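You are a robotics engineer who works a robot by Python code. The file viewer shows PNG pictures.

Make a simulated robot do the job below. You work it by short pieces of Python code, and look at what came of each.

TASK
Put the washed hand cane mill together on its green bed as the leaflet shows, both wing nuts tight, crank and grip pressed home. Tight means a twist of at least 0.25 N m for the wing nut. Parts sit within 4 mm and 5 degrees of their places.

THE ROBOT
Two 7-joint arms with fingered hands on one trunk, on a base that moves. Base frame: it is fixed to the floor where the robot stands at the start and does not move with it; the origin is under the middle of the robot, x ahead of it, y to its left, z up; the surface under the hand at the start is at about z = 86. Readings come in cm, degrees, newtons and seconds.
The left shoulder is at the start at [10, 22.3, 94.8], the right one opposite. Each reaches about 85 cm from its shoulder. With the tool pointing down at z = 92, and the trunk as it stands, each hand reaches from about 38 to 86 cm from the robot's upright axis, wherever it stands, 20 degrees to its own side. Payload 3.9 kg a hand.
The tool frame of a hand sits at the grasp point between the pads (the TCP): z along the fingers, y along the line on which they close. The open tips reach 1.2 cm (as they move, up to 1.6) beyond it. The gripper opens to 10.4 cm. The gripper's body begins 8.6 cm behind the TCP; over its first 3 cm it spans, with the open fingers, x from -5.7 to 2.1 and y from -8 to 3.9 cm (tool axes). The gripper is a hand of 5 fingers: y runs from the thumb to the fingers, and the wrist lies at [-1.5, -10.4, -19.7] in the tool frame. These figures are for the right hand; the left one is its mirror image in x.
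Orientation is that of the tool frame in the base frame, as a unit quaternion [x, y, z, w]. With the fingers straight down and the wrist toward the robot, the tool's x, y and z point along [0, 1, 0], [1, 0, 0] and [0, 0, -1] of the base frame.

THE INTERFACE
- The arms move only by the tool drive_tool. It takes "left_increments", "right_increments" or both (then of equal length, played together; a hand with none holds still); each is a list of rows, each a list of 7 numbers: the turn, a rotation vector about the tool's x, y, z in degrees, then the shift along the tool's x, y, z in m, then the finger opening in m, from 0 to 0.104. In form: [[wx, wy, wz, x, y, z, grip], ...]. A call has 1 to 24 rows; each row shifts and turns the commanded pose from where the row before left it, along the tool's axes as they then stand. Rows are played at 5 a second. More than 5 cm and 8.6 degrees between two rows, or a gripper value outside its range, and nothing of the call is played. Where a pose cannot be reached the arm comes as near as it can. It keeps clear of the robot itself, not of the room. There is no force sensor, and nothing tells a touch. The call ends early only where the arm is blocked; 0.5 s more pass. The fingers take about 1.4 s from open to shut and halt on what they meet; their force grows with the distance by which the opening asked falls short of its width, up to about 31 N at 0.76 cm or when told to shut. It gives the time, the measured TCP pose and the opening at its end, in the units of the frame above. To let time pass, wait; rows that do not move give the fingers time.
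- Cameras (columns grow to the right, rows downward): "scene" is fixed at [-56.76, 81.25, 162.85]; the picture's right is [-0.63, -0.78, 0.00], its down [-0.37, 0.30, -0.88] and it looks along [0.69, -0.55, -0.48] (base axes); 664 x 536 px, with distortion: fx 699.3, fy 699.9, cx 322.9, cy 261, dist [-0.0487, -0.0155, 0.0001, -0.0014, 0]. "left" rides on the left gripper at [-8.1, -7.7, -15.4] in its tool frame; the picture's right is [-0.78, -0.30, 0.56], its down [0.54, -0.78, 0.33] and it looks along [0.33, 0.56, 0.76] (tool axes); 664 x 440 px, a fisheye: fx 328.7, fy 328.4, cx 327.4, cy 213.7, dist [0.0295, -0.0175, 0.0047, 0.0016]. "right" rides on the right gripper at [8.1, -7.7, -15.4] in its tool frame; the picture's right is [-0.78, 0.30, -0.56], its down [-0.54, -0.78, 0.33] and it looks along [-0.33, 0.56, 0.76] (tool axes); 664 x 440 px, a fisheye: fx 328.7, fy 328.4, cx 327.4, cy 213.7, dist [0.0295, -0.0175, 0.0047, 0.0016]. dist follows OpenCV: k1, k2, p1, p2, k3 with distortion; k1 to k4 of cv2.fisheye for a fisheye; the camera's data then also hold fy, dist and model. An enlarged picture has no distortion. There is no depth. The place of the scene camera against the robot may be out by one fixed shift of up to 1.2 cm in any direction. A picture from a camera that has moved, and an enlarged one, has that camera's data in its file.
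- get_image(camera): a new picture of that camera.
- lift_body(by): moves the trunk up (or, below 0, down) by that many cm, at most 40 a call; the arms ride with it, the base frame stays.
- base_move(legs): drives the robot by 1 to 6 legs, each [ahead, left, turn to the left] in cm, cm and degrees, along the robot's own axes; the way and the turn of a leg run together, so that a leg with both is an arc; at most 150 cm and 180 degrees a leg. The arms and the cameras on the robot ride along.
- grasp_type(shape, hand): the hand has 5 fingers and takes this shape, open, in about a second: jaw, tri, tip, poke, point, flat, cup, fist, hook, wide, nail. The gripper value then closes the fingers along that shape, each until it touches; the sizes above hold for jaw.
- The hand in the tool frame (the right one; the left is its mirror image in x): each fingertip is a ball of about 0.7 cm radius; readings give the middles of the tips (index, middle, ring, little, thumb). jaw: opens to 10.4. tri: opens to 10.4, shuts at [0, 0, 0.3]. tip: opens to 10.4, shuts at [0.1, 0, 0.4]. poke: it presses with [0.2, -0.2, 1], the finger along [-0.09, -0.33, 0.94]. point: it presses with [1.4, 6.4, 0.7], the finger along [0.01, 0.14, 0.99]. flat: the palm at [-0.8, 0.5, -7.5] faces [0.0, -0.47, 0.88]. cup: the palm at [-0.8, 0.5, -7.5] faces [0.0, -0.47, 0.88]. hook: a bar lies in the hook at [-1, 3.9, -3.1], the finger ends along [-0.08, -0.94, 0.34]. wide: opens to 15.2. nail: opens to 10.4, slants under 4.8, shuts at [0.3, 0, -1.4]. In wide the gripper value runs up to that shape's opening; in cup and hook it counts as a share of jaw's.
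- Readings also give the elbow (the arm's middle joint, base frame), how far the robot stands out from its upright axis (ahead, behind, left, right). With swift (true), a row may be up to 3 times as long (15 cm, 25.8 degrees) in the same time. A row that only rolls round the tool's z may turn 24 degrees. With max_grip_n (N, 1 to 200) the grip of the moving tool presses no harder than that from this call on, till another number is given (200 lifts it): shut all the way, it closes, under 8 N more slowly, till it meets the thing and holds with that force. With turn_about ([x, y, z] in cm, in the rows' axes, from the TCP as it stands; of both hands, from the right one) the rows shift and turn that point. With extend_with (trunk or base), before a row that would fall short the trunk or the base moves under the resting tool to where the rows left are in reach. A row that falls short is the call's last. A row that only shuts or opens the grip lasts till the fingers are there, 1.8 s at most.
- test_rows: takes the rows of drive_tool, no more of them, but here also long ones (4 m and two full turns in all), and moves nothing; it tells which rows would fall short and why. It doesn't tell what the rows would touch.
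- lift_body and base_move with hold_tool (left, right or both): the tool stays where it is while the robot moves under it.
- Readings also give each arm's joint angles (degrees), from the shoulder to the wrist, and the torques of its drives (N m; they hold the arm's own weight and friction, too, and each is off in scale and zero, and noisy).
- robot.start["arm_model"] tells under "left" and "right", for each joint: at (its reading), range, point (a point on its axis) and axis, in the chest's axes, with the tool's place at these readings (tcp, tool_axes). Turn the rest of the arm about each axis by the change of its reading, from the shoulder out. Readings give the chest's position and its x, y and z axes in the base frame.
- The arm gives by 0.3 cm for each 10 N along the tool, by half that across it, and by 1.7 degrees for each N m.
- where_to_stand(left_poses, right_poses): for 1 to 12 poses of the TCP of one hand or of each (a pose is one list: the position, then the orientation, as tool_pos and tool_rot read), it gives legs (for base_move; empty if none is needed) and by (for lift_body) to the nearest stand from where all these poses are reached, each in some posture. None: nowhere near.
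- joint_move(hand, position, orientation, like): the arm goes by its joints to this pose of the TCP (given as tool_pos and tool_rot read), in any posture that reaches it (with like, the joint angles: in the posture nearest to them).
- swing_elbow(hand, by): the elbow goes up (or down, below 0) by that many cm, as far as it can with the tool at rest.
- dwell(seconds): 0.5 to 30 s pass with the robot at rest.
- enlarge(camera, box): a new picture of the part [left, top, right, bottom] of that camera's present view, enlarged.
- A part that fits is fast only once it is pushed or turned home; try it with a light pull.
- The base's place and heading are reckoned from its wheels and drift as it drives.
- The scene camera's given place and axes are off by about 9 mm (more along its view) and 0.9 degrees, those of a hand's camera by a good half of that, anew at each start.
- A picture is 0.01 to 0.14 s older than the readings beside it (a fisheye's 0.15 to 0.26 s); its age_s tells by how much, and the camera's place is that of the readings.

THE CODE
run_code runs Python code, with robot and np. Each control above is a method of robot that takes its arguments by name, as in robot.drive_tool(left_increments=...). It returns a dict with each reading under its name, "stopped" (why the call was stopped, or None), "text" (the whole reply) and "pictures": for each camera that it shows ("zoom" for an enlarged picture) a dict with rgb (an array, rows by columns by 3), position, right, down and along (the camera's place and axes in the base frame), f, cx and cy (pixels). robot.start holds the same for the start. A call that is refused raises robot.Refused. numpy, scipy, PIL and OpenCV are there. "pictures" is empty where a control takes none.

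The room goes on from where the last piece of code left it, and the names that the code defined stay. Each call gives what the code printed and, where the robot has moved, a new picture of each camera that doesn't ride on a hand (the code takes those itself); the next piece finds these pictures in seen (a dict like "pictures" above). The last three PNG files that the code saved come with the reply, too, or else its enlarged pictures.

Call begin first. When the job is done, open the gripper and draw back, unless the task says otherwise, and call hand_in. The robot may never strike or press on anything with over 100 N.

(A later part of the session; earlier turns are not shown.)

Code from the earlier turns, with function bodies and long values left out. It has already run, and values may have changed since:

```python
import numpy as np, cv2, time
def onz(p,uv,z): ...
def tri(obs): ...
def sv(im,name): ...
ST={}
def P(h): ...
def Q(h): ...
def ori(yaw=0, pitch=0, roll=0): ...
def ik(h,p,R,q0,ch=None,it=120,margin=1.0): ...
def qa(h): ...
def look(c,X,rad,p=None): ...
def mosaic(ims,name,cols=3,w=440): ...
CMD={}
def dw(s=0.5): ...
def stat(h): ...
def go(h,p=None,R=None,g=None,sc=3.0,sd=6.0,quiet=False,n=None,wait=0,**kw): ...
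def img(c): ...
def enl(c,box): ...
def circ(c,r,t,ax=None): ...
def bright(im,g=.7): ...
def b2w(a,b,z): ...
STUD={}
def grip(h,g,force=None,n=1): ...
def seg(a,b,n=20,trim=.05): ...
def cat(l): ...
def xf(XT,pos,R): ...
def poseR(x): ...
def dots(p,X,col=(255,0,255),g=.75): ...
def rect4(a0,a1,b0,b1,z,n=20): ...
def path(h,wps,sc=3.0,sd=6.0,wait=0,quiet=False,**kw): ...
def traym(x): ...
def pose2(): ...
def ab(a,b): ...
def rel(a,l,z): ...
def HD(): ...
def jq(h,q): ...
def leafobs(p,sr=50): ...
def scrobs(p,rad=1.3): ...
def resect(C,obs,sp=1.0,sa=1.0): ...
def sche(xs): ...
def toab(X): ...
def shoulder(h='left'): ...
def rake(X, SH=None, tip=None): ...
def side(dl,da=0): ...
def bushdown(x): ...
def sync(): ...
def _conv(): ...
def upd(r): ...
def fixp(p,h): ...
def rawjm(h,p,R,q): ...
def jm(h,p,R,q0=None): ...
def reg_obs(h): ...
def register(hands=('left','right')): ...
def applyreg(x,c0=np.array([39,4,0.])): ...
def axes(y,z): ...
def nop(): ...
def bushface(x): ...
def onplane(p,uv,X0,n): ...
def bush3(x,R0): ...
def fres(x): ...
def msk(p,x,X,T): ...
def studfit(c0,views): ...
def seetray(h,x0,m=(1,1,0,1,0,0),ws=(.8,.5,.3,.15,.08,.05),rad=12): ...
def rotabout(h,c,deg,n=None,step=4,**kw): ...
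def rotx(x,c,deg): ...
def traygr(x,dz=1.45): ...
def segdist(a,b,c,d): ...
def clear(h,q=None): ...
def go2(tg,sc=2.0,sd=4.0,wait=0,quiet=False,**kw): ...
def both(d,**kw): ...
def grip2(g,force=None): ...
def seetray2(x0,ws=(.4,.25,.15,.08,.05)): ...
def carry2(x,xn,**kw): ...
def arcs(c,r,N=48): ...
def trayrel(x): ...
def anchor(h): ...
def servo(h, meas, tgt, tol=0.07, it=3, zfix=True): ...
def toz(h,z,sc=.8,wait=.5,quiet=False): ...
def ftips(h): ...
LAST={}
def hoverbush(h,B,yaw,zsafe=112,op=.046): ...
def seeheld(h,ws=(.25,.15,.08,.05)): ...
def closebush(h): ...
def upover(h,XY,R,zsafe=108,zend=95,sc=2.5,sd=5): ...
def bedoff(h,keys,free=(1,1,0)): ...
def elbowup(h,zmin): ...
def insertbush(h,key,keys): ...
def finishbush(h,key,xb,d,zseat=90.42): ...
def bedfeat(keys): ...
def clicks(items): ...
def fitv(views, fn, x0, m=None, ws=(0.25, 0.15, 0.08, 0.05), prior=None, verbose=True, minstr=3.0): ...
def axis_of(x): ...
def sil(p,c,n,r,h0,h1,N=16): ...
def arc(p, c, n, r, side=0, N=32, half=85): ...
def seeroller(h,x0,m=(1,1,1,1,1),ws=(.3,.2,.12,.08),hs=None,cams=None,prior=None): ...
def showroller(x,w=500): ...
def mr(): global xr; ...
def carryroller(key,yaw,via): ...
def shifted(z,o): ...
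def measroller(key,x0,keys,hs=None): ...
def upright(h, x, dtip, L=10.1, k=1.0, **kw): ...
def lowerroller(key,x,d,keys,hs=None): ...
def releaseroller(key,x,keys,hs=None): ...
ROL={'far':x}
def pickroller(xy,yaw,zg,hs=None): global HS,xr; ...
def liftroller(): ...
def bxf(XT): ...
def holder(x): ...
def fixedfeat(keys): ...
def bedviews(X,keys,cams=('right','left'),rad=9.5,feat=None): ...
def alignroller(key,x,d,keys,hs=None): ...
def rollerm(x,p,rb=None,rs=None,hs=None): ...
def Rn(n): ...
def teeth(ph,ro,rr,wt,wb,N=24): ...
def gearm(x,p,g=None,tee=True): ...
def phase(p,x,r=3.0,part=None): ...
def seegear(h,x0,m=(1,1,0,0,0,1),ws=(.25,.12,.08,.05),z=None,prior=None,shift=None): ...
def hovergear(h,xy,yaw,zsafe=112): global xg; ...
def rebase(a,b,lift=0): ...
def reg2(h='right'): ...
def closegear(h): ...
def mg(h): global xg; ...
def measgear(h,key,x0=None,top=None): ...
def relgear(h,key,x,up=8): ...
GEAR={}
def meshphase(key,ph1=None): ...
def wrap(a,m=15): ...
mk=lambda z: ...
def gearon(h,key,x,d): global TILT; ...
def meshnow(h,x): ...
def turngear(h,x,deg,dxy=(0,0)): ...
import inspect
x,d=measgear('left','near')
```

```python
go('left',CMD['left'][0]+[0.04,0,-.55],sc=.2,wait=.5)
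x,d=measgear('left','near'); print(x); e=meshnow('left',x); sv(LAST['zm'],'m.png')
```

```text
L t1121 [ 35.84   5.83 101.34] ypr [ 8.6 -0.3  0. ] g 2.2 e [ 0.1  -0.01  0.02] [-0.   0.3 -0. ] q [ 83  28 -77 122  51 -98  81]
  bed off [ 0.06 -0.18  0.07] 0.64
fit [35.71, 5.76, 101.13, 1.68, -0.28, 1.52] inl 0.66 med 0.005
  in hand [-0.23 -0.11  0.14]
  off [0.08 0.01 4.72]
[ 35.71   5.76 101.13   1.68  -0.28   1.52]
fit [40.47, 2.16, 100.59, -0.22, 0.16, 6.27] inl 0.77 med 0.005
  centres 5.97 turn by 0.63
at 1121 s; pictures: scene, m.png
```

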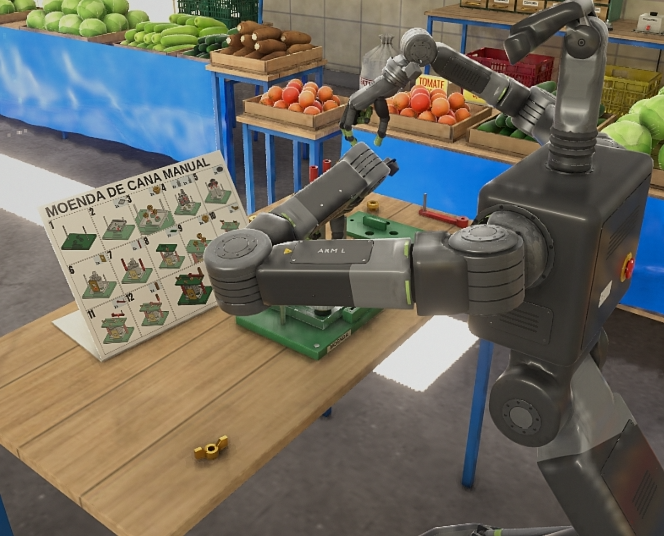

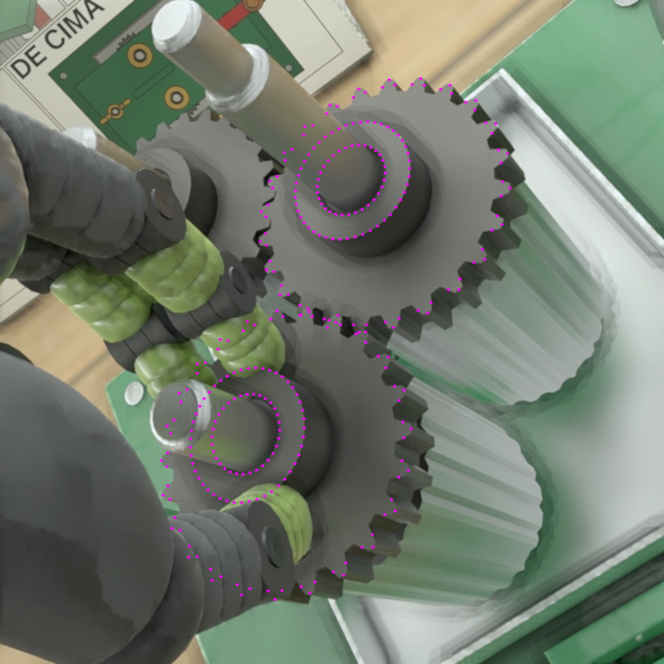

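```python
go('left',CMD['left'][0]+[0,0,-.52],sc=.2,wait=.5)
x,d=measgear('left','near'); print(x)
if x[2]<100.75:
    GEAR['near']=relgear('left','near',x,up=10); print(GEAR)
    z=LAST['z']; sv(dots(z,gearm(GEAR['near'],z)[0]),'m.png')
else: sv(LAST['z']['rgb'],'m.png')
```

```text
L t1122 [ 35.71   5.87 100.85] ypr [ 8.6 -0.2  0. ] g 2.23 e [-0.03  0.03  0.05] [-0.   0.2 -0. ] q [ 82  29 -77 123  50 -98  81]
  bed off [ 0.05 -0.13 -0.05] 0.68
fit [35.66, 5.81, 100.63, -0.04, 0.02, 1.36] inl 0.64 med 0.006
  in hand [-0.19 -0.02  0.27]
  off [ 0.05 -0.03  5.22]
[ 35.66   5.81 100.63  -0.04   0.02   1.36]
fit [35.64, 5.78, 100.58, -0.11, -0.13, 1.38] inl 0.87 med 0.004
{'drive': array([ 40.45,   2.09, 100.59,  -0.22,   0.16,   6.34]), 'far': array([ 42.95,   7.37, 100.55,  -0.12,  -0.03,  -1.9 ]), 'near': array([ 35.64,   5.78, 100.58,  -0.11,  -0.13,   1.38])}
at 1127 s; pictures: scene, m.png
```

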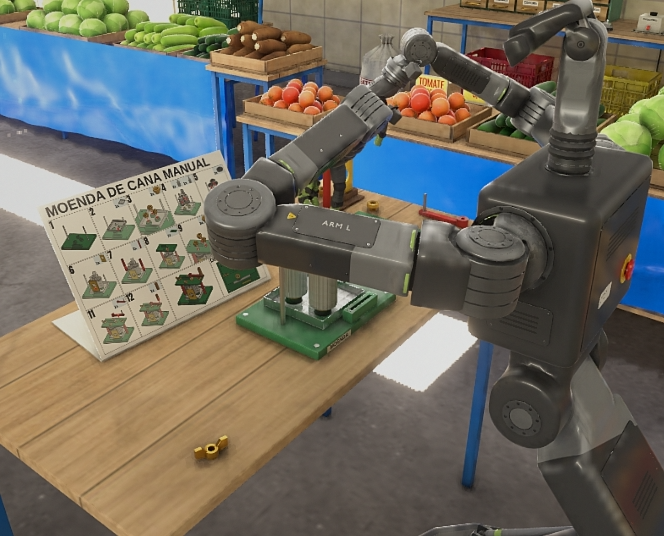

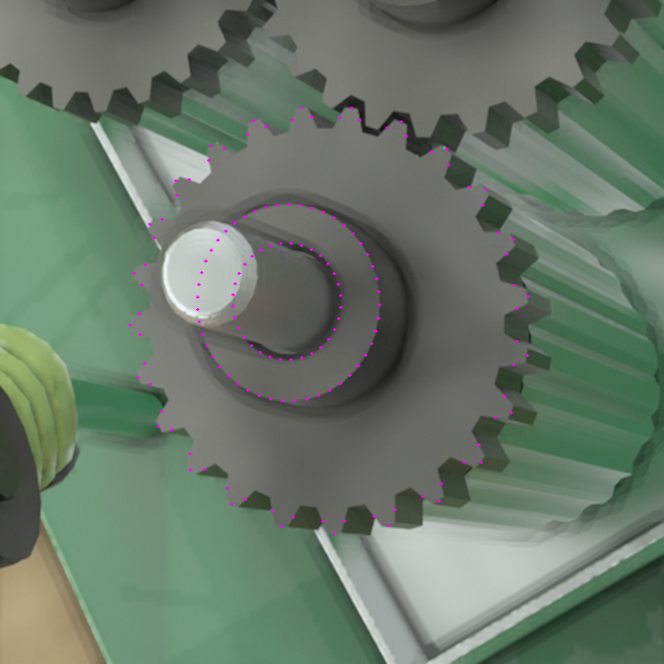

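```python
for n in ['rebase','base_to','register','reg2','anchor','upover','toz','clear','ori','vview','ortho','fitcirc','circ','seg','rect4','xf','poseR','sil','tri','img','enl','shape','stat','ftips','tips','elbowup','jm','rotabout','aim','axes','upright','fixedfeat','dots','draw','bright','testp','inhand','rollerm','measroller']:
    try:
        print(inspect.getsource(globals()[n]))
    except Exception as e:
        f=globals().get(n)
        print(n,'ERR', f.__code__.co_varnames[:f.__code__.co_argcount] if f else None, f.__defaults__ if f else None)
pl=img('left'); pr=img('right'); mosaic([pl['rgb'],pr['rgb']],'m.png',2,664)
```

```text
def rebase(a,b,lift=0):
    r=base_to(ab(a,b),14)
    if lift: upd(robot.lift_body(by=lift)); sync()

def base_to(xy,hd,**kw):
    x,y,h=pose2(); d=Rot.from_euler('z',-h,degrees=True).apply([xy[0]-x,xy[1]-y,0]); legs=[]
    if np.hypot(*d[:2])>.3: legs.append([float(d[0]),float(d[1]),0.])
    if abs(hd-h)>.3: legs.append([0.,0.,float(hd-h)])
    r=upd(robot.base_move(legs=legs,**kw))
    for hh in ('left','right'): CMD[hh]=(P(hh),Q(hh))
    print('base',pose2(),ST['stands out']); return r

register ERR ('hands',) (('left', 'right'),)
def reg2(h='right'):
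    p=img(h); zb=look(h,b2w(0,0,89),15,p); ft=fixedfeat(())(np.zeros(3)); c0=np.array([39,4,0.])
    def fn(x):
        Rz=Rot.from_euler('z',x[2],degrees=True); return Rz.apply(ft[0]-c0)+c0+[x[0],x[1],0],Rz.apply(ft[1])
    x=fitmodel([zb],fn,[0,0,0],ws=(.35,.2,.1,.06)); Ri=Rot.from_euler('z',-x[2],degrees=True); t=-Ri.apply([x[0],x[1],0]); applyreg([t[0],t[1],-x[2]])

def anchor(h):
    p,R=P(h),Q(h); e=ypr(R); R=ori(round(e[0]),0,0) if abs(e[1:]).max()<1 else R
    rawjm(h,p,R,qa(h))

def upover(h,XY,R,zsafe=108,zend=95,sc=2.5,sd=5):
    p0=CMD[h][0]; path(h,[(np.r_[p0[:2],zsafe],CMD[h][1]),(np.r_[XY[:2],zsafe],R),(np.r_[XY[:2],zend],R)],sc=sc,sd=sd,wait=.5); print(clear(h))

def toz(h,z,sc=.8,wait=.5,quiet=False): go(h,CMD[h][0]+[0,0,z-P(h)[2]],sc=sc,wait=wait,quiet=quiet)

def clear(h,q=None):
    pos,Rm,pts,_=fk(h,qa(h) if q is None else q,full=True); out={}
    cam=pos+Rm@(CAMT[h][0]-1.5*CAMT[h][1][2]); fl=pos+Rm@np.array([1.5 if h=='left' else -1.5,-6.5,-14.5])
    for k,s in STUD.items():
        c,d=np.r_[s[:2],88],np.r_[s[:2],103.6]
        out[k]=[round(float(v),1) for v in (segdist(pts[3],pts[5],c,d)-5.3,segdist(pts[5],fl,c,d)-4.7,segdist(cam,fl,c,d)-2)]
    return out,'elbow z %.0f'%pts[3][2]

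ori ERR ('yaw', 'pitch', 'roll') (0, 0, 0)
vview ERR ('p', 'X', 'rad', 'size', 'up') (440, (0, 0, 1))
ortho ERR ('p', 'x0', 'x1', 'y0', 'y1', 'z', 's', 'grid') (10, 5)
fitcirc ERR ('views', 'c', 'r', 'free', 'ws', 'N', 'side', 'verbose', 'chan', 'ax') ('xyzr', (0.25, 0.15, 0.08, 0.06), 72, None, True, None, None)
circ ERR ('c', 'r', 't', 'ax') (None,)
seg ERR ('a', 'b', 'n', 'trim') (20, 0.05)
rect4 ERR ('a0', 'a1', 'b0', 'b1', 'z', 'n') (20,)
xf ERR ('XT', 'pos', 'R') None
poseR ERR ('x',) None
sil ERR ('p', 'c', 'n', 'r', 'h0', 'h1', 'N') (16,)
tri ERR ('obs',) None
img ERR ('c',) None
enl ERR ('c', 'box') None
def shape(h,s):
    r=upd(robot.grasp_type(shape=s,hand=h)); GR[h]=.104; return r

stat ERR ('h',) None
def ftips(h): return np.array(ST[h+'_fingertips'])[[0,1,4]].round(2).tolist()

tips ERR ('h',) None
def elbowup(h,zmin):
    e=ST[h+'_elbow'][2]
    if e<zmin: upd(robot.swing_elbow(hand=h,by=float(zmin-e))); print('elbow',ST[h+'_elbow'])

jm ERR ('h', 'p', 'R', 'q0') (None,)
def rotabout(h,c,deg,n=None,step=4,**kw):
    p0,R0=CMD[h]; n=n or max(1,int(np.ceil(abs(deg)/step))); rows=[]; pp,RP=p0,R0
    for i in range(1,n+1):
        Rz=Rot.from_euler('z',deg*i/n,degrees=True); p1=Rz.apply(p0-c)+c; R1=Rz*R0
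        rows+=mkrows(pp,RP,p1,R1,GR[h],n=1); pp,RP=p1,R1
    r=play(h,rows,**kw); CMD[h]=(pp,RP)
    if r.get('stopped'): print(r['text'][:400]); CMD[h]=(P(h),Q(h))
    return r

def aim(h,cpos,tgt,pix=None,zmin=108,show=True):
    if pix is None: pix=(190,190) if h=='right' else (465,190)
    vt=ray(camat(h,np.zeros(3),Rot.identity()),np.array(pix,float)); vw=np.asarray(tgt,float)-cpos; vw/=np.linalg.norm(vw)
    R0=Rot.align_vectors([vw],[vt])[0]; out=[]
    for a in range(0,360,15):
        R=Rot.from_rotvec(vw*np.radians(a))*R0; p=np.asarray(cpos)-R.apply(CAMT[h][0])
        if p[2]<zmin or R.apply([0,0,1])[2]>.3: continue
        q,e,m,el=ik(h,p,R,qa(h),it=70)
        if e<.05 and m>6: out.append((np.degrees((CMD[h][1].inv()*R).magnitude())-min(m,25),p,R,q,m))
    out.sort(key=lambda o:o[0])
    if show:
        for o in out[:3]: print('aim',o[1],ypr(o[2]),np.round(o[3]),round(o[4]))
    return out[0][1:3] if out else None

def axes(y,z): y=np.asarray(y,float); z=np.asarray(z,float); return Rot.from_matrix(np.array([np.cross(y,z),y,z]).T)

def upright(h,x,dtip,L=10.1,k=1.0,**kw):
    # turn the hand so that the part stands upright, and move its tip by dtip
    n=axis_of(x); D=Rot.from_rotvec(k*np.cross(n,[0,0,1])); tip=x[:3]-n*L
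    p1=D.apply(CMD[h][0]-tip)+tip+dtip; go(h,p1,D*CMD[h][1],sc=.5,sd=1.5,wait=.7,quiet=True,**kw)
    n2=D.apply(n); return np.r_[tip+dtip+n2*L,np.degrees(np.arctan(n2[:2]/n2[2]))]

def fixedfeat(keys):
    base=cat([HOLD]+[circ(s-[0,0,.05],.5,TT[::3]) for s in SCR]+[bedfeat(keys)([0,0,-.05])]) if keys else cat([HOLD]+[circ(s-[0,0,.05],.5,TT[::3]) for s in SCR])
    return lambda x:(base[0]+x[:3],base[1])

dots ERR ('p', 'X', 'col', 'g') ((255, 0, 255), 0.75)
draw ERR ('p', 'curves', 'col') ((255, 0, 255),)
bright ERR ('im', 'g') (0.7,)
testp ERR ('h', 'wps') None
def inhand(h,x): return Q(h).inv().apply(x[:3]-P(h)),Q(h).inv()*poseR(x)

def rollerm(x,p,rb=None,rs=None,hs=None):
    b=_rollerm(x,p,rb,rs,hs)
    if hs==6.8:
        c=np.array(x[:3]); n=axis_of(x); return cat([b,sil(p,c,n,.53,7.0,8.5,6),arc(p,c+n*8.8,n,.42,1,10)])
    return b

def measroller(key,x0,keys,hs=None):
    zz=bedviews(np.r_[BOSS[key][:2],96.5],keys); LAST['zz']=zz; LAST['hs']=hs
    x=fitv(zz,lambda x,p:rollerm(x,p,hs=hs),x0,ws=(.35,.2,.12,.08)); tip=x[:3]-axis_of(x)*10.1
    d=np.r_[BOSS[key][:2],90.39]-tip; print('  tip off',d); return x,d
at 1127 s; pictures: m.png
```

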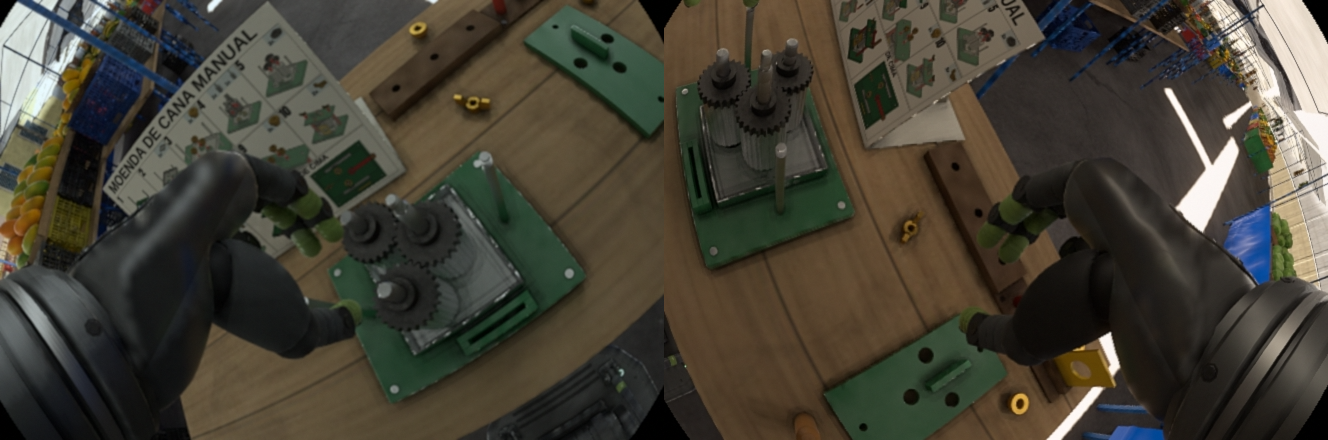

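```python
path('left',[(np.r_[CMD['left'][0][:2],114],ori(8)),(np.r_[ab(39,14),114],ori(-10))],wait=.5); print(clear('left'))
pl=img('left'); sv(pl['rgb'],'a.png')
z=look('right',[79,-36,92],8); sv(bright(z['rgb']),'b.png')
```

```text
L t1131 [ 34.33  23.22 114.05] ypr [-9.8 -0.2  0.1] g 3.76 e [-0.1   0.16  0.05] [0.1 0.2 0.2] q [ 95  58 -64 114  83 -84  32]
({'L': [30.0, 24.5, 27.1], 'R': [42.0, 37.6, 37.1]}, 'elbow z 121')
at 1131 s; pictures: scene, a.png, b.png
```

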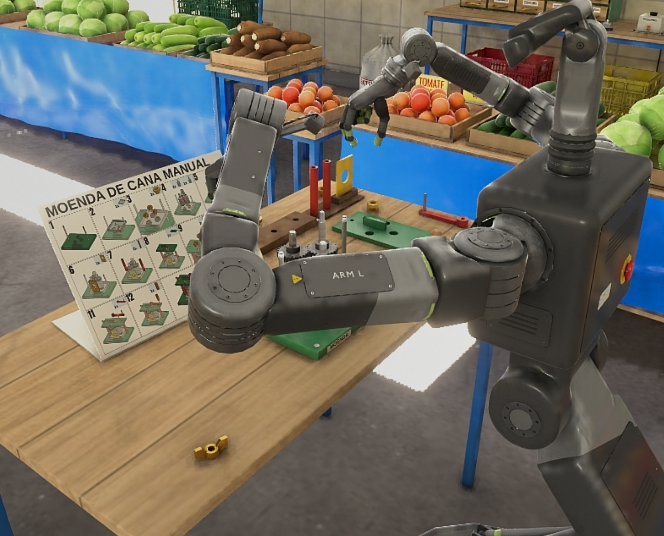

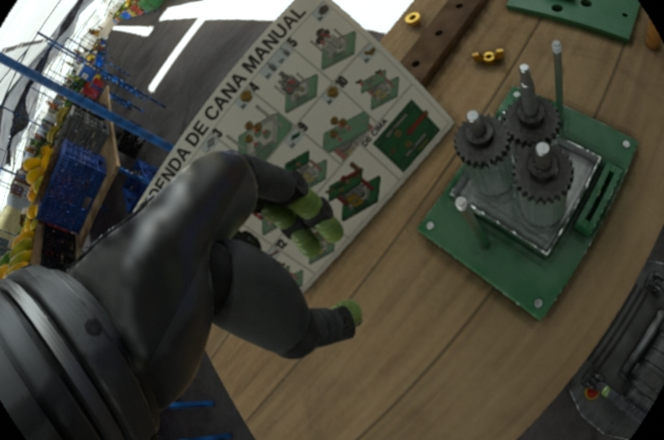

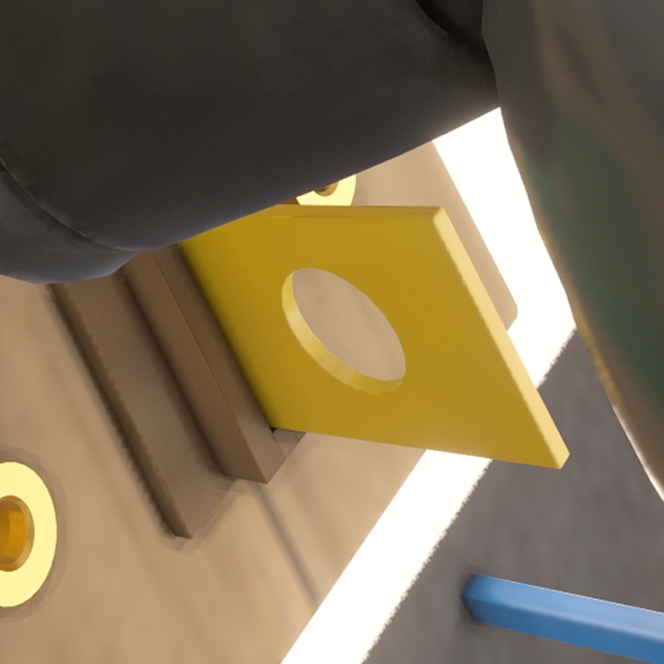

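```python
a=enl('left',[320,155,390,225]); b=enl('left',[375,100,445,170]); c=enl('left',[345,55,415,125]); 
d=enl('scene',[70,240,130,305]); e=enl('scene',[110,235,170,295]); f=enl('scene',[85,290,180,360])
def rot(im,a):
    M=cv2.getRotationMatrix2D((im.shape[1]/2,im.shape[0]/2),a,1); return cv2.warpAffine(im,M,(im.shape[1],im.shape[0]))
mosaic([rot(bright(i['rgb']),-45) for i in (a,b,c)]+[i['rgb'] for i in (d,e,f)],'m.png',3,520)
```

```text
at 1131 s; pictures: m.png
```

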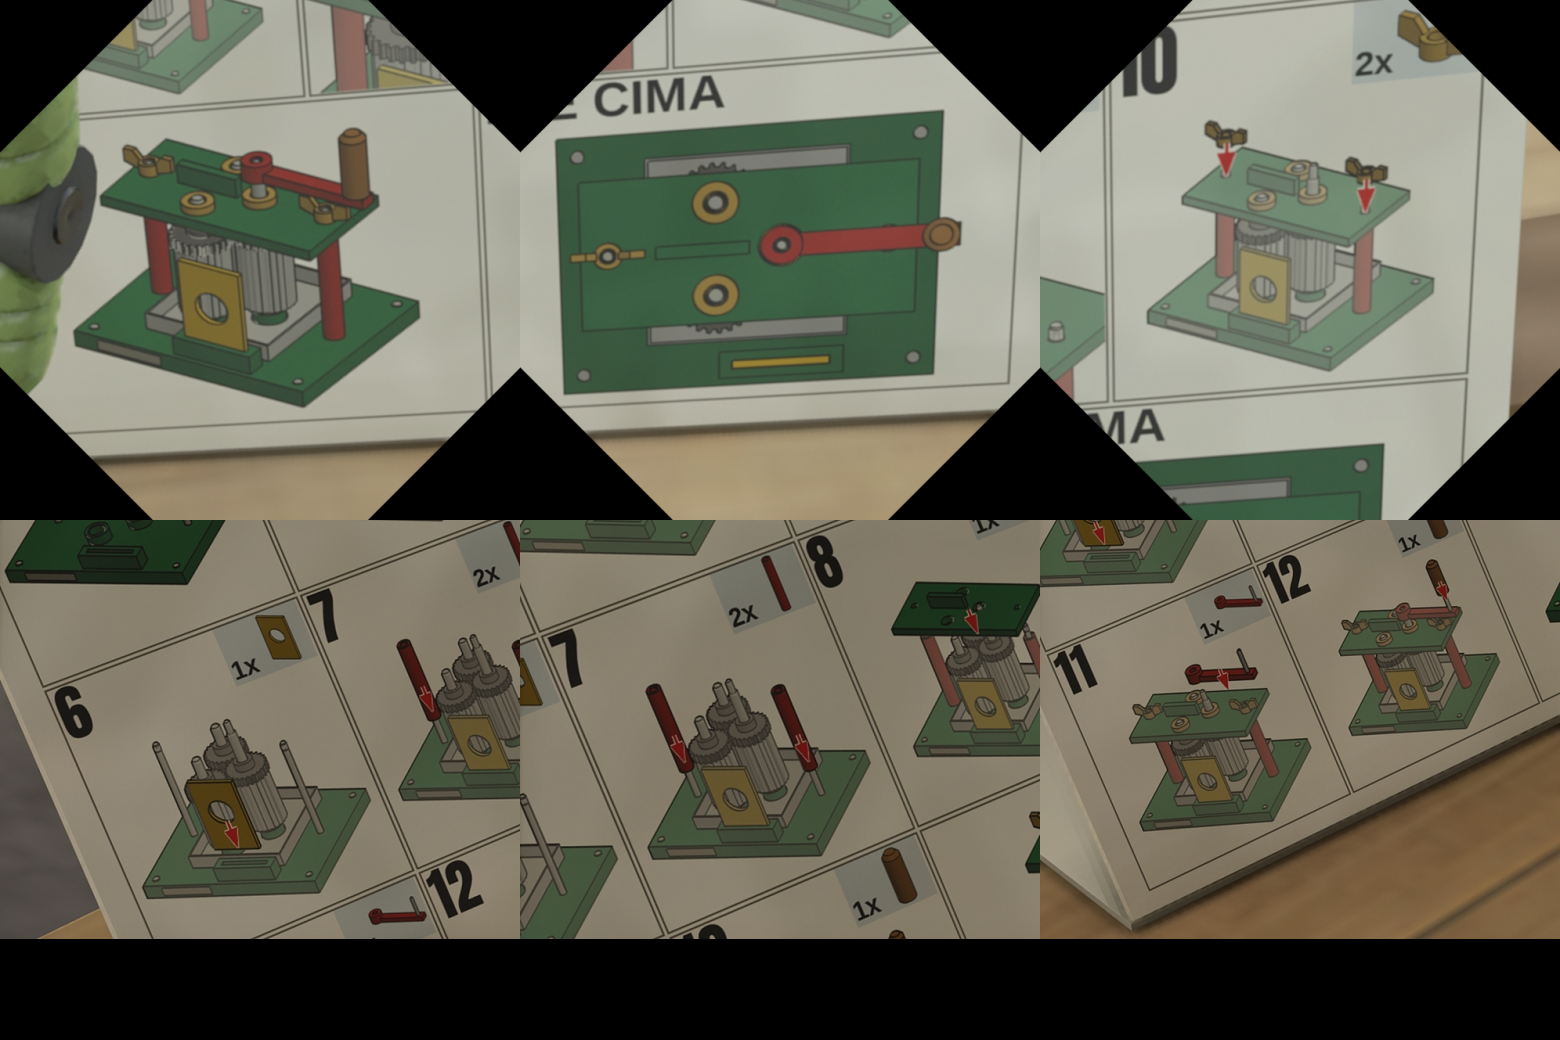

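```python
h='right'
print(pose2(), toab(pose2()[:2]), ST['chest'] if 'chest' in ST else [k for k in ST])
for nm,p,yaws in [('fp',np.r_[79,-36,97.5],(14,)),('fp up',np.r_[79,-36,112],(14,)),('slot',b2w(-8.65,-2.49,97),(14,)),('slot up',b2w(-8.65,-2.49,104),(14,)),('sp1',np.r_[75.8,-23.3,100],(0,30,60)),('sp1up',np.r_[75.8,-23.3,118],(0,30,60)),('sR',np.r_[STUD['R'][:2],101],(0,30,60,90)),('sRup',np.r_[STUD['R'][:2],118],(0,30,60,90)),('sL',np.r_[STUD['L'][:2],101],(0,30,60,90)),('sLup',np.r_[STUD['L'][:2],118],(0,30,60,90))]:
    for y in yaws:
        q,e,m,el=ik(h,p,ori(y),qa(h),it=120); print(nm,y,np.round(q),round(e,2),round(m),np.round(el))
nop()
```

```text
Traceback (most recent call last):
  File "code134", line 2, in <module>
    print(pose2(), toab(pose2()[:2]), ST['chest'] if 'chest' in ST else [k for k in ST])
                   ~~~~^^^^^^^^^^^^^
  File "code54", line 2, in toab
    def toab(X): return BR.inv().apply(np.asarray(X,float))
                        ~~~~~~~~~~~~~~^^^^^^^^^^^^^^^^^^^^^
ValueError: Expected input of shape (3,) or (P, 3), got (2,).
at 1131 s; pictures: none, as the robot has not moved
```

```python
h='right'
print(pose2(), [k for k in ST])
for nm,p,yaws in [('fp',np.r_[79,-36,97.5],(14,)),('fp up',np.r_[79,-36,112],(14,)),('slot',b2w(-8.65,-2.49,97),(14,)),('slot up',b2w(-8.65,-2.49,104),(14,)),('sp1',np.r_[75.8,-23.3,100],(0,30,60)),('sp1up',np.r_[75.8,-23.3,118],(0,30,60)),('sR',np.r_[STUD['R'][:2],101],(0,30,60,90)),('sRup',np.r_[STUD['R'][:2],118],(0,30,60,90)),('sL',np.r_[STUD['L'][:2],101],(0,30,60,90)),('sLup',np.r_[STUD['L'][:2],118],(0,30,60,90))]:
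    for y in yaws:
        q,e,m,el=ik(h,p,ori(y),qa(h),it=120); print(nm,y,np.round(q),round(e,2),round(m),np.round(el))
nop()
```

```text
[-4.16 -8.46 13.63] ['stopped', 'time_s', 'left_tool_pos', 'left_tool_rot', 'left_grip_width', 'left_shape', 'left_fingertips', 'left_joint angles', 'left_joint torques', 'left_elbow', 'right_tool_pos', 'right_tool_rot', 'right_grip_width', 'right_shape', 'right_fingertips', 'right_joint angles', 'right_joint torques', 'right_elbow', 'trunk travel left (down, up)', 'robot x, y, heading', 'stands out', 'chest position', 'chest axes', 'arm_model', "left joints allow a turn about the tool's z of", "right joints allow a turn about the tool's z of", 'left hand out of reach, approached as far as the arm can', 'right hand out of reach, approached as far as the arm can', 'the right hand was carried 6.6 cm aside']
fp 14 [ 88.  24. -69.   3.  86. -52. -27.] 4.22 1 [ 35. -33. 117.]
fp up 14 [102.  23. -69.   3.  78. -63. -23.] 4.8 1 [ 35. -33. 125.]
slot 14 [ 102.   19. -103.  128.   57.  -89.  112.] 0.0 16 [ 35. -30. 124.]
slot up 14 [ 115.   19. -101.  127.   71.  -86.  109.] 0.0 17 [ 33. -31. 131.]
sp1 0 [ 89.  17. -63.  18.  56. -59.  15.] 0.0 16 [ 35. -30. 118.]
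sp1 30 [ 91.  15. -62.   3.  82. -59. -34.] 1.64 1 [ 35. -28. 119.]
sp1 60 [ 91.  17. -59.   3.  92. -71. -67.] 5.25 1 [ 36. -30. 119.]
sp1up 0 [108.  10. -72.   3.  65. -69.   6.] 2.15 1 [ 34. -26. 128.]
sp1up 30 [107.  15. -66.   3.  80. -71. -29.] 3.72 1 [ 34. -28. 128.]
sp1up 60 [107.  17. -62.   3.  89. -82. -59.] 7.02 1 [ 34. -30. 128.]
sR 0 [ 104.   30. -100.  116.   62.  -88.  101.] 0.0 27 [ 34. -37. 125.]
sR 30 [ 91.  40. -86. 118.  59. -77.  65.] 0.0 26 [ 33. -42. 119.]
sR 60 [ 82.  44. -74. 112.  73. -67.  23.] 0.0 32 [ 32. -44. 115.]
sR 90 [ 78.  41. -68. 101.  94. -70. -20.] 0.0 43 [ 32. -43. 113.]
sRup 0 [127.  28. -97. 105.  86. -91.  88.] 0.0 24 [ 30. -37. 136.]
sRup 30 [117.  37. -85. 107.  85. -82.  57.] 0.0 33 [ 31. -41. 130.]
sRup 60 [107.  40. -74. 102.  95. -77.  20.] 0.0 38 [ 32. -42. 126.]
sRup 90 [100.  36. -68.  90. 109. -82. -17.] 0.0 33 [ 33. -40. 124.]
sL 0 [ 105.   -6. -101.   87.   69.  -89.  107.] 0.0 17 [ 32. -17. 126.]
sL 30 [ 97.   4. -92.  95.  59. -79.  79.] 0.0 27 [ 35. -22. 122.]
sL 60 [ 88.  11. -83.  95.  64. -68.  40.] 0.0 34 [ 35. -26. 117.]
sL 90 [ 84.  11. -75.  85.  83. -65.  -4.] 0.0 34 [ 35. -26. 115.]
sLup 0 [126.  -6. -96.  76.  89. -92.  93.] 0.0 17 [ 27. -18. 137.]
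sLup 30 [119.   3. -88.  85.  83. -81.  68.] 0.0 26 [ 31. -22. 134.]
sLup 60 [110.   8. -79.  84.  87. -74.  34.] 0.0 31 [ 33. -25. 129.]
sLup 90 [103.   7. -71.  74. 100. -76.  -5.] 0.0 30 [ 34. -24. 126.]
at 1131 s; pictures: n.png
```

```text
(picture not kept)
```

```python
path('left',[(np.r_[ab(36,32),114],ori(-10))],wait=.3)
rebase(-3,-22,0)
path('left',[(np.r_[ab(39,18),112],ori(-10))],wait=.3)
path('right',[(np.r_[ab(46,-22),114],ori(35))],wait=.5)
register(); reg2(); anchor('left'); anchor('right'); dw()
pl=img('left'); pr=img('right'); mosaic([pl['rgb'],pr['rgb']],'m.png',2,664)
zz=bedviews(b2w(0,0,95),())
```

```text
Traceback (most recent call last):
  File "code136", line 1, in <module>
    path('left',[(np.r_[ab(36,32),114],ori(-10))],wait=.3)
    ~~~~^^^^^^^^^^^^^^^^^^^^^^^^^^^^^^^^^^^^^^^^^^^^^^^^^^
Refused: 0.3 is not a number from 0.5 to 30
at 1133 s; pictures: scene
```

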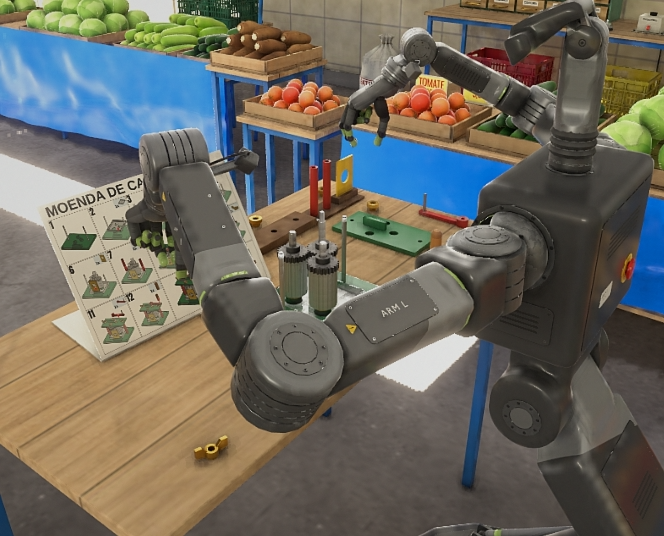

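```python
stat('left')
rebase(-3,-22,0)
path('left',[(np.r_[ab(39,16),112],ori(-10))],wait=.5)
path('right',[(np.r_[ab(46,-22),114],ori(35))],wait=.5)
register(); reg2(); anchor('left'); anchor('right'); dw()
pl=img('left'); pr=img('right'); mosaic([pl['rgb'],pr['rgb']],'m.png',2,664)
zz=bedviews(b2w(0,0,95),())
```

```text
L t1133 [ 26.98  40.25 114.14] ypr [-9.8 -0.1 -0.1] g 3.76 e [-0.16  0.47  0.14] [-0.1  0.1  0.2] q [ 88  82 -58 106  97 -80   2]
base [  1.96 -20.59  13.43] [58.4, 36.3, 61.0, 55.4]
L t1136 [ 33.96  25.22 112.1 ] ypr [-9.9 -0.1 -0.1] g 3.76 e [0.01 0.22 0.1 ] [-0.1  0.1  0.1] q [ 86  83 -60 110  95 -77   5]
R t1138 [ 50.06  -9.92 114.08] ypr [35.  -0.  -0.2] g 3.66 e [0.09 0.25 0.08] [-0.2 -0.   0. ] q [ 99  23 -73  99  70 -86  53]
n 64
register [-0.03 -0.09  0.01] mrad 0.6558749024352808
fit [-0.01, -0.024, -0.031] inl 0.62 med 0.009
L t1140 [ 33.99  25.33 111.89] ypr [-9.8  0.  -0.2] g 3.76 e [ 0.04  0.08 -0.09] [-0.2  0.   0.2] q [ 86  83 -60 110  95 -76   5]
R t1141 [ 50.05 -10.   114.13] ypr [35.1 -0.1 -0.1] g 3.66 e [-0.01  0.01  0.06] [-0.1  0.1  0.1] q [ 98  22 -71  98  69 -88  52]
   right bed off [ 0.03 -0.02 -0.02] 0.56
   left bed off [-0.02 -0.03  0.04] 0.59
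at 1142 s; pictures: scene, m.png
```

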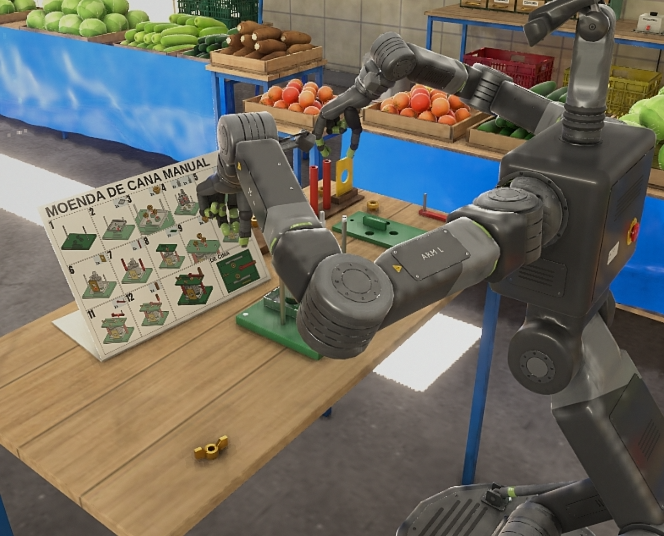

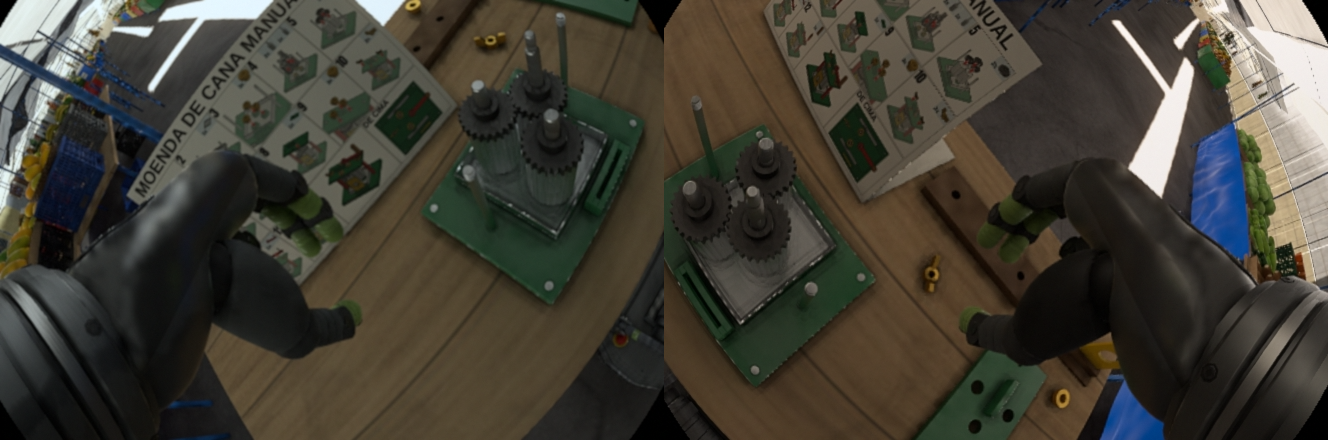

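```python
h='right'; FV=[];SPV=[]
for p,y in [(np.r_[ab(58,-58),110],14),(np.r_[ab(64,-54),109],0)]:
    path(h,[(p,ori(y))],wait=.6); pp=img(h); FV.append(look(h,[79,-36,93],8,pp)); SPV.append(look(h,[76.4,-26,94],10,pp))
mosaic([bright(z['rgb']) for z in FV+SPV if z],'m.png',2,664)
```

```text
R t1146 [ 70.25 -42.22 110.19] ypr [14.2 -0.  -0.2] g 3.66 e [-0.1  -0.04  0.19] [-0.2 -0.   0.2] q [ 92  51 -68  74  71 -76  20]
R t1147 [ 75.17 -36.82 109.1 ] ypr [ 0.1  0.1 -0.2] g 3.66 e [-0.04  0.02  0.1 ] [-0.2 -0.1  0.1] q [ 95  37 -75  60  62 -75  36]
at 1147 s; pictures: scene, m.png
```

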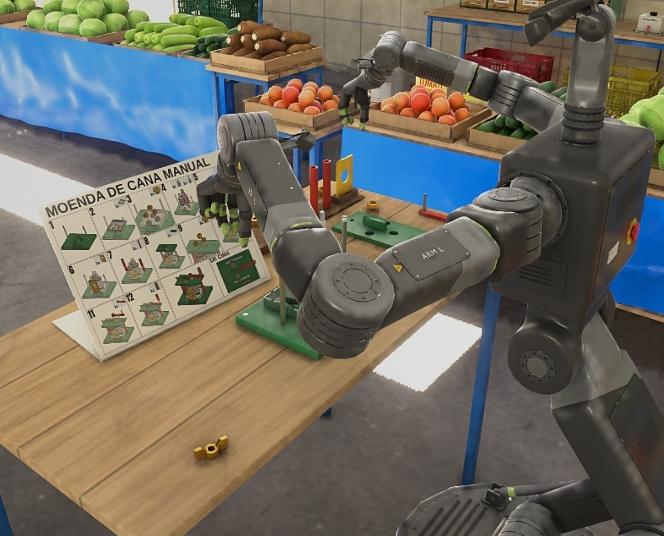

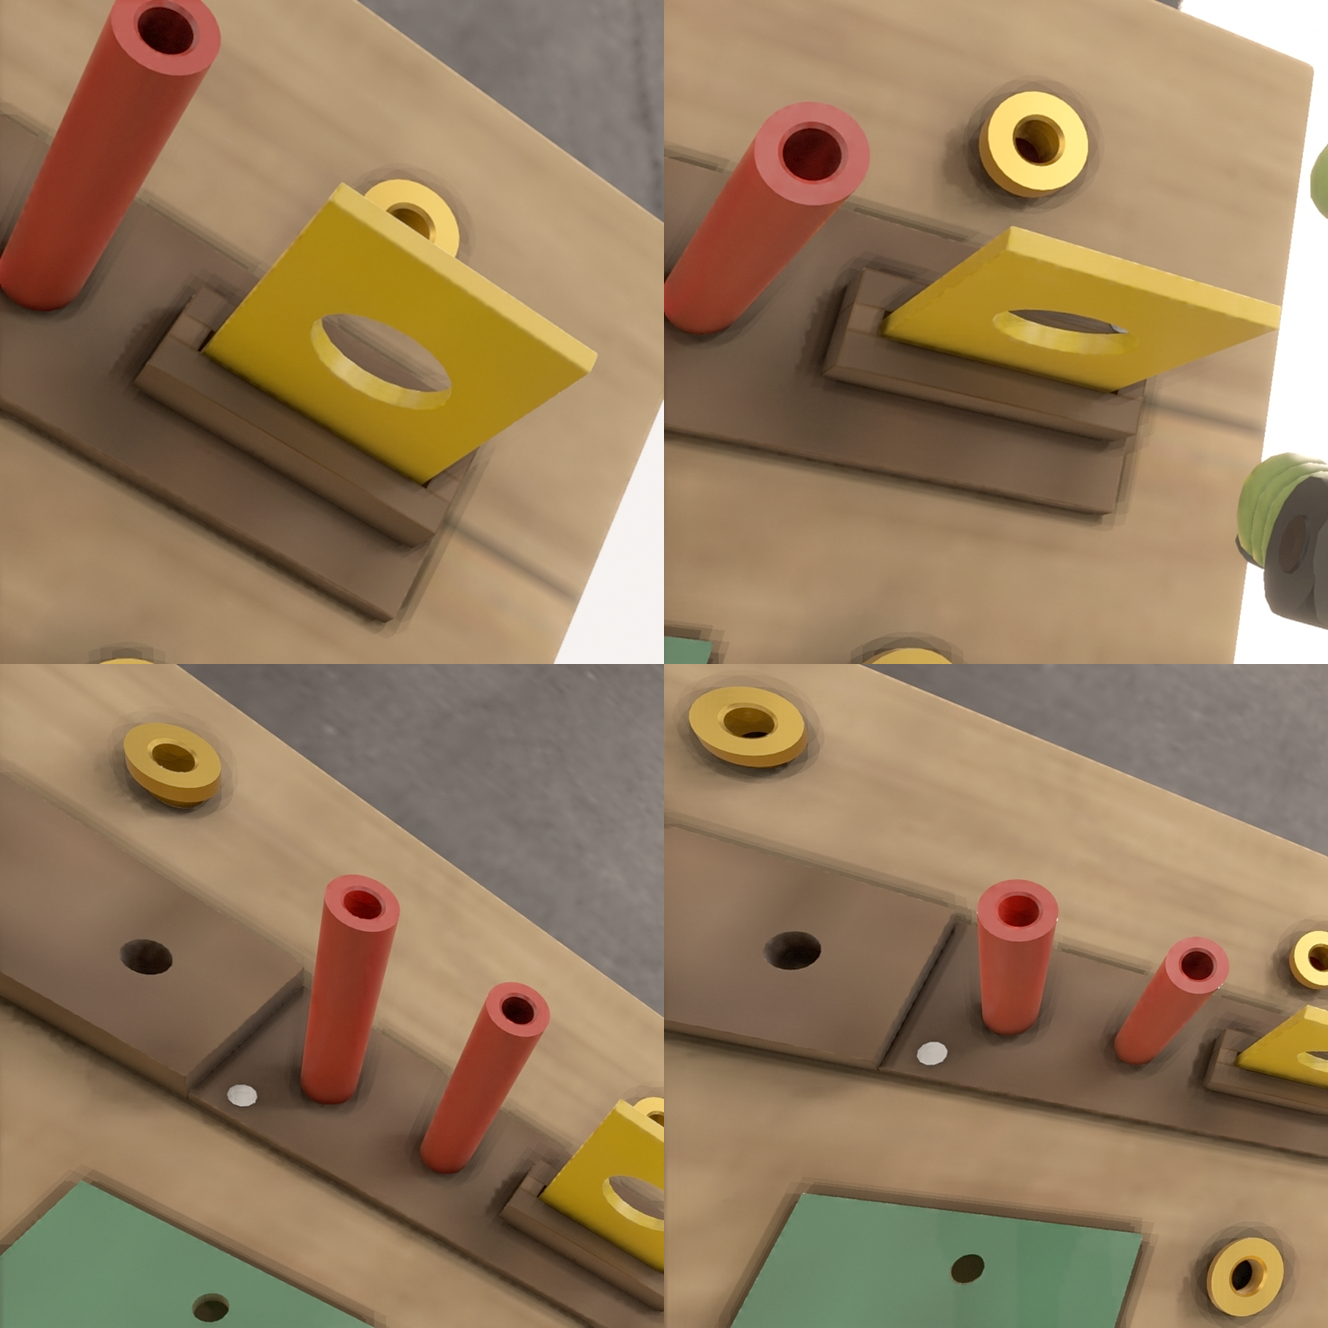

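```python
for nm,a,b in [('nl',(331,195),(345,251)),('fl',(343,183),(347,227)),('nr',(590,372),(614,328)),('fr',(597,356),(613,307)),('bl',(205,348),(220,333)),('br',(428,483),(452,389))]:
    print(nm,tri([(FV[0],a),(FV[1],b)]))
print(tri([(SPV[0],(362,903-664)),(SPV[1],(1018-664,909-664))]),tri([(SPV[0],(517,1009-664)),(SPV[1],(1197-664,965-664))]))
print(tri([(SPV[0],(173,757-664)),(SPV[1],(748-664,720-664))]), onz(FV[1],(1037-664,140),88.1), onz(SPV[1],(1246-664,1275-664),88.1))
print(onz(SPV[0],(242,1096-664),86.8),onz(SPV[1],(932-664,1053-664),86.8),tri([(SPV[0],(242,1096-664)),(SPV[1],(932-664,1053-664))]))
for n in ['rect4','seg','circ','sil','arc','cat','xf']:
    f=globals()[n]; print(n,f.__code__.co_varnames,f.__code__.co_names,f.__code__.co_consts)
print(poseR([0,0,0,10,0,0]).as_rotvec(degrees=True),poseR([0,0,0,0,10,0]).as_rotvec(degrees=True),poseR([0,0,0,0,0,10]).as_rotvec(degrees=True),axis_of([0,0,0,10,0]))
nop()
```

```text
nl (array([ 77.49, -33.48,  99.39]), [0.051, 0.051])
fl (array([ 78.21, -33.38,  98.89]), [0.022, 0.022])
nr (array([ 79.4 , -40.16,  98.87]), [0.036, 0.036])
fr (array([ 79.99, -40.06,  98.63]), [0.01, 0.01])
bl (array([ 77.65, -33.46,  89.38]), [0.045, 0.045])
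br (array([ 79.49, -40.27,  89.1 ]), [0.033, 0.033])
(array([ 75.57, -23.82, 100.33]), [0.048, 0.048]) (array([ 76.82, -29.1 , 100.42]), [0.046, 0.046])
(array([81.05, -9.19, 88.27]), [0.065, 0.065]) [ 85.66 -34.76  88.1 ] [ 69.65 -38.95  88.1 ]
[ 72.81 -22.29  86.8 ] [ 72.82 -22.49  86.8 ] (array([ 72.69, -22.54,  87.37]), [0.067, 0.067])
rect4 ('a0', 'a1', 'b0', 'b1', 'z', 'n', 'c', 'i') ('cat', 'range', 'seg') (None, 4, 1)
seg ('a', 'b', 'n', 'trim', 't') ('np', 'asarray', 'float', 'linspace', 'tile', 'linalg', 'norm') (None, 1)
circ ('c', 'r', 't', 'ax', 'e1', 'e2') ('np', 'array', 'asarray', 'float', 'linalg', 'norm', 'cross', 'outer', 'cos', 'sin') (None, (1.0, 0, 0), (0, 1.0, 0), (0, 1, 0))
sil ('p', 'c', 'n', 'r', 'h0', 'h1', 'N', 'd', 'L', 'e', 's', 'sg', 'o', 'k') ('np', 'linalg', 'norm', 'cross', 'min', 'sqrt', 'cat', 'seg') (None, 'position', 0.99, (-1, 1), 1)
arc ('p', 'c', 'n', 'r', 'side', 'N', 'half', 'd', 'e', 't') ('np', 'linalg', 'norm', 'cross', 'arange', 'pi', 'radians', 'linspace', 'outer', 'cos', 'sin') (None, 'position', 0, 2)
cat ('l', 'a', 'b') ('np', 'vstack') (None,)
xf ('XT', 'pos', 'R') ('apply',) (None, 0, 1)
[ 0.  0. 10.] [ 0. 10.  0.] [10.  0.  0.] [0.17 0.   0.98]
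at 1147 s; pictures: n.png
```

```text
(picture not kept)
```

```python
FPD=dict(t=.3,w=3.5,H=12.0,hz=4.9,hr=1.9)
def fpm(x,p,vis=(.2,9.0),hole=True,bottom=False,top=True,vr=None):
    d=dict(FPD)
    if len(x)>6: d.update(t=x[6],w=x[7],hz=x[8],hr=x[9])
    if len(x)>10: d.update(H=x[10])
    t,w=d['t'],d['w']; R=poseR(x); c=R.inv().apply(np.asarray(p['position'])-x[:3]); su=np.sign(c[0]); L=[]
    if top: L.append(rect4(-t,t,-w,w,0,14))
    for sv_ in (-1,1):
        L.append(seg([su*t,sv_*w,-vis[0]],[su*t,sv_*w,-vis[1]],24))
        if sv_*c[1]>w: L.append(seg([-su*t,sv_*w,-vis[0]],[-su*t,sv_*w,-vis[1]],24))
    if hole: L.append(circ([su*t,0,-d['hz']],d['hr'],np.linspace(0,2*np.pi,40,endpoint=False),np.array([1.,0,0])))
    if bottom: L.append(seg([su*t,-w,-d['H']],[su*t,w,-d['H']],24))
    return xf(cat(L),x[:3],R)
x0=np.array([78.8,-36.75,98.8,15,0,0,.3,3.5,4.9,1.9])
x=fitv(FV,fpm,x0,ws=(.4,.25,.15,.08,.05),prior=[.5,.5,.5,3,3,3,.1,.2,.5,.3]); print(x)
mosaic([dots(z,fpm(x,z)[0]) for z in FV],'m.png',2,664)
```

```text
fit [78.9, -36.79, 98.71, 14.58, 1.25, 0.91, 0.28, 3.43, 4.86, 1.87] inl 0.68 med 0.008
[ 78.9  -36.79  98.71  14.58   1.25   0.91   0.28   3.43   4.86   1.87]
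at 1147 s; pictures: m.png
```

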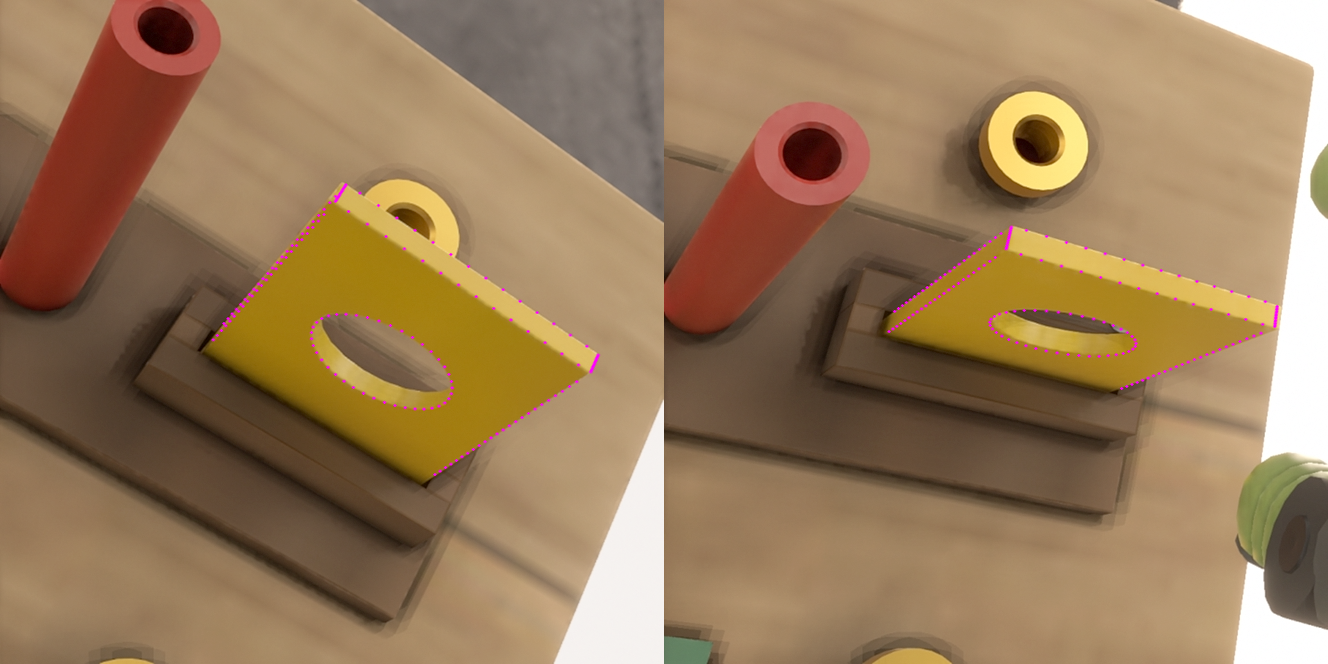

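```python
FPD.update(t=.28,w=3.43,hz=4.86,hr=1.87); FP=x[:6].copy()
h='right'; grip(h,.028,force=200)
path(h,[(np.r_[FP[:2],106],ori(14.5)),(np.r_[FP[:2],101.2],ori(14.5))],wait=.6)
def seefp(h,x0,m=(1,1,0,1,1,1),ws=(.3,.15,.08,.05),rad=7.5,**kw):
    z=look(h,np.array(x0[:3])-[0,0,4.5],rad); LAST['z']=z
    return fitv([z],lambda x,p:fpm(x,p,**kw),x0,m,ws=ws,prior=[.3,.3,.3,3,2,2])
FP=seefp(h,FP); print(Q(h).inv().apply(FP[:3]-P(h)))
mosaic([dots(LAST['z'],fpm(FP,LAST['z'])[0]),img(h)['rgb']],'m.png',2,664)
```

```text
R t1150 [ 79.13 -36.84 101.42] ypr [14.6 -0.   0. ] g 2.71 e [ 0.23 -0.05  0.22] [0.  0.  0.1] q [ 87  31 -70  42  69 -62   9]
fit [78.88, -36.55, 98.71, 14.74, 0.14, 0.12] inl 0.67 med 0.007
[ 0.34 -0.17  2.71]
at 1151 s; pictures: scene, m.png
```

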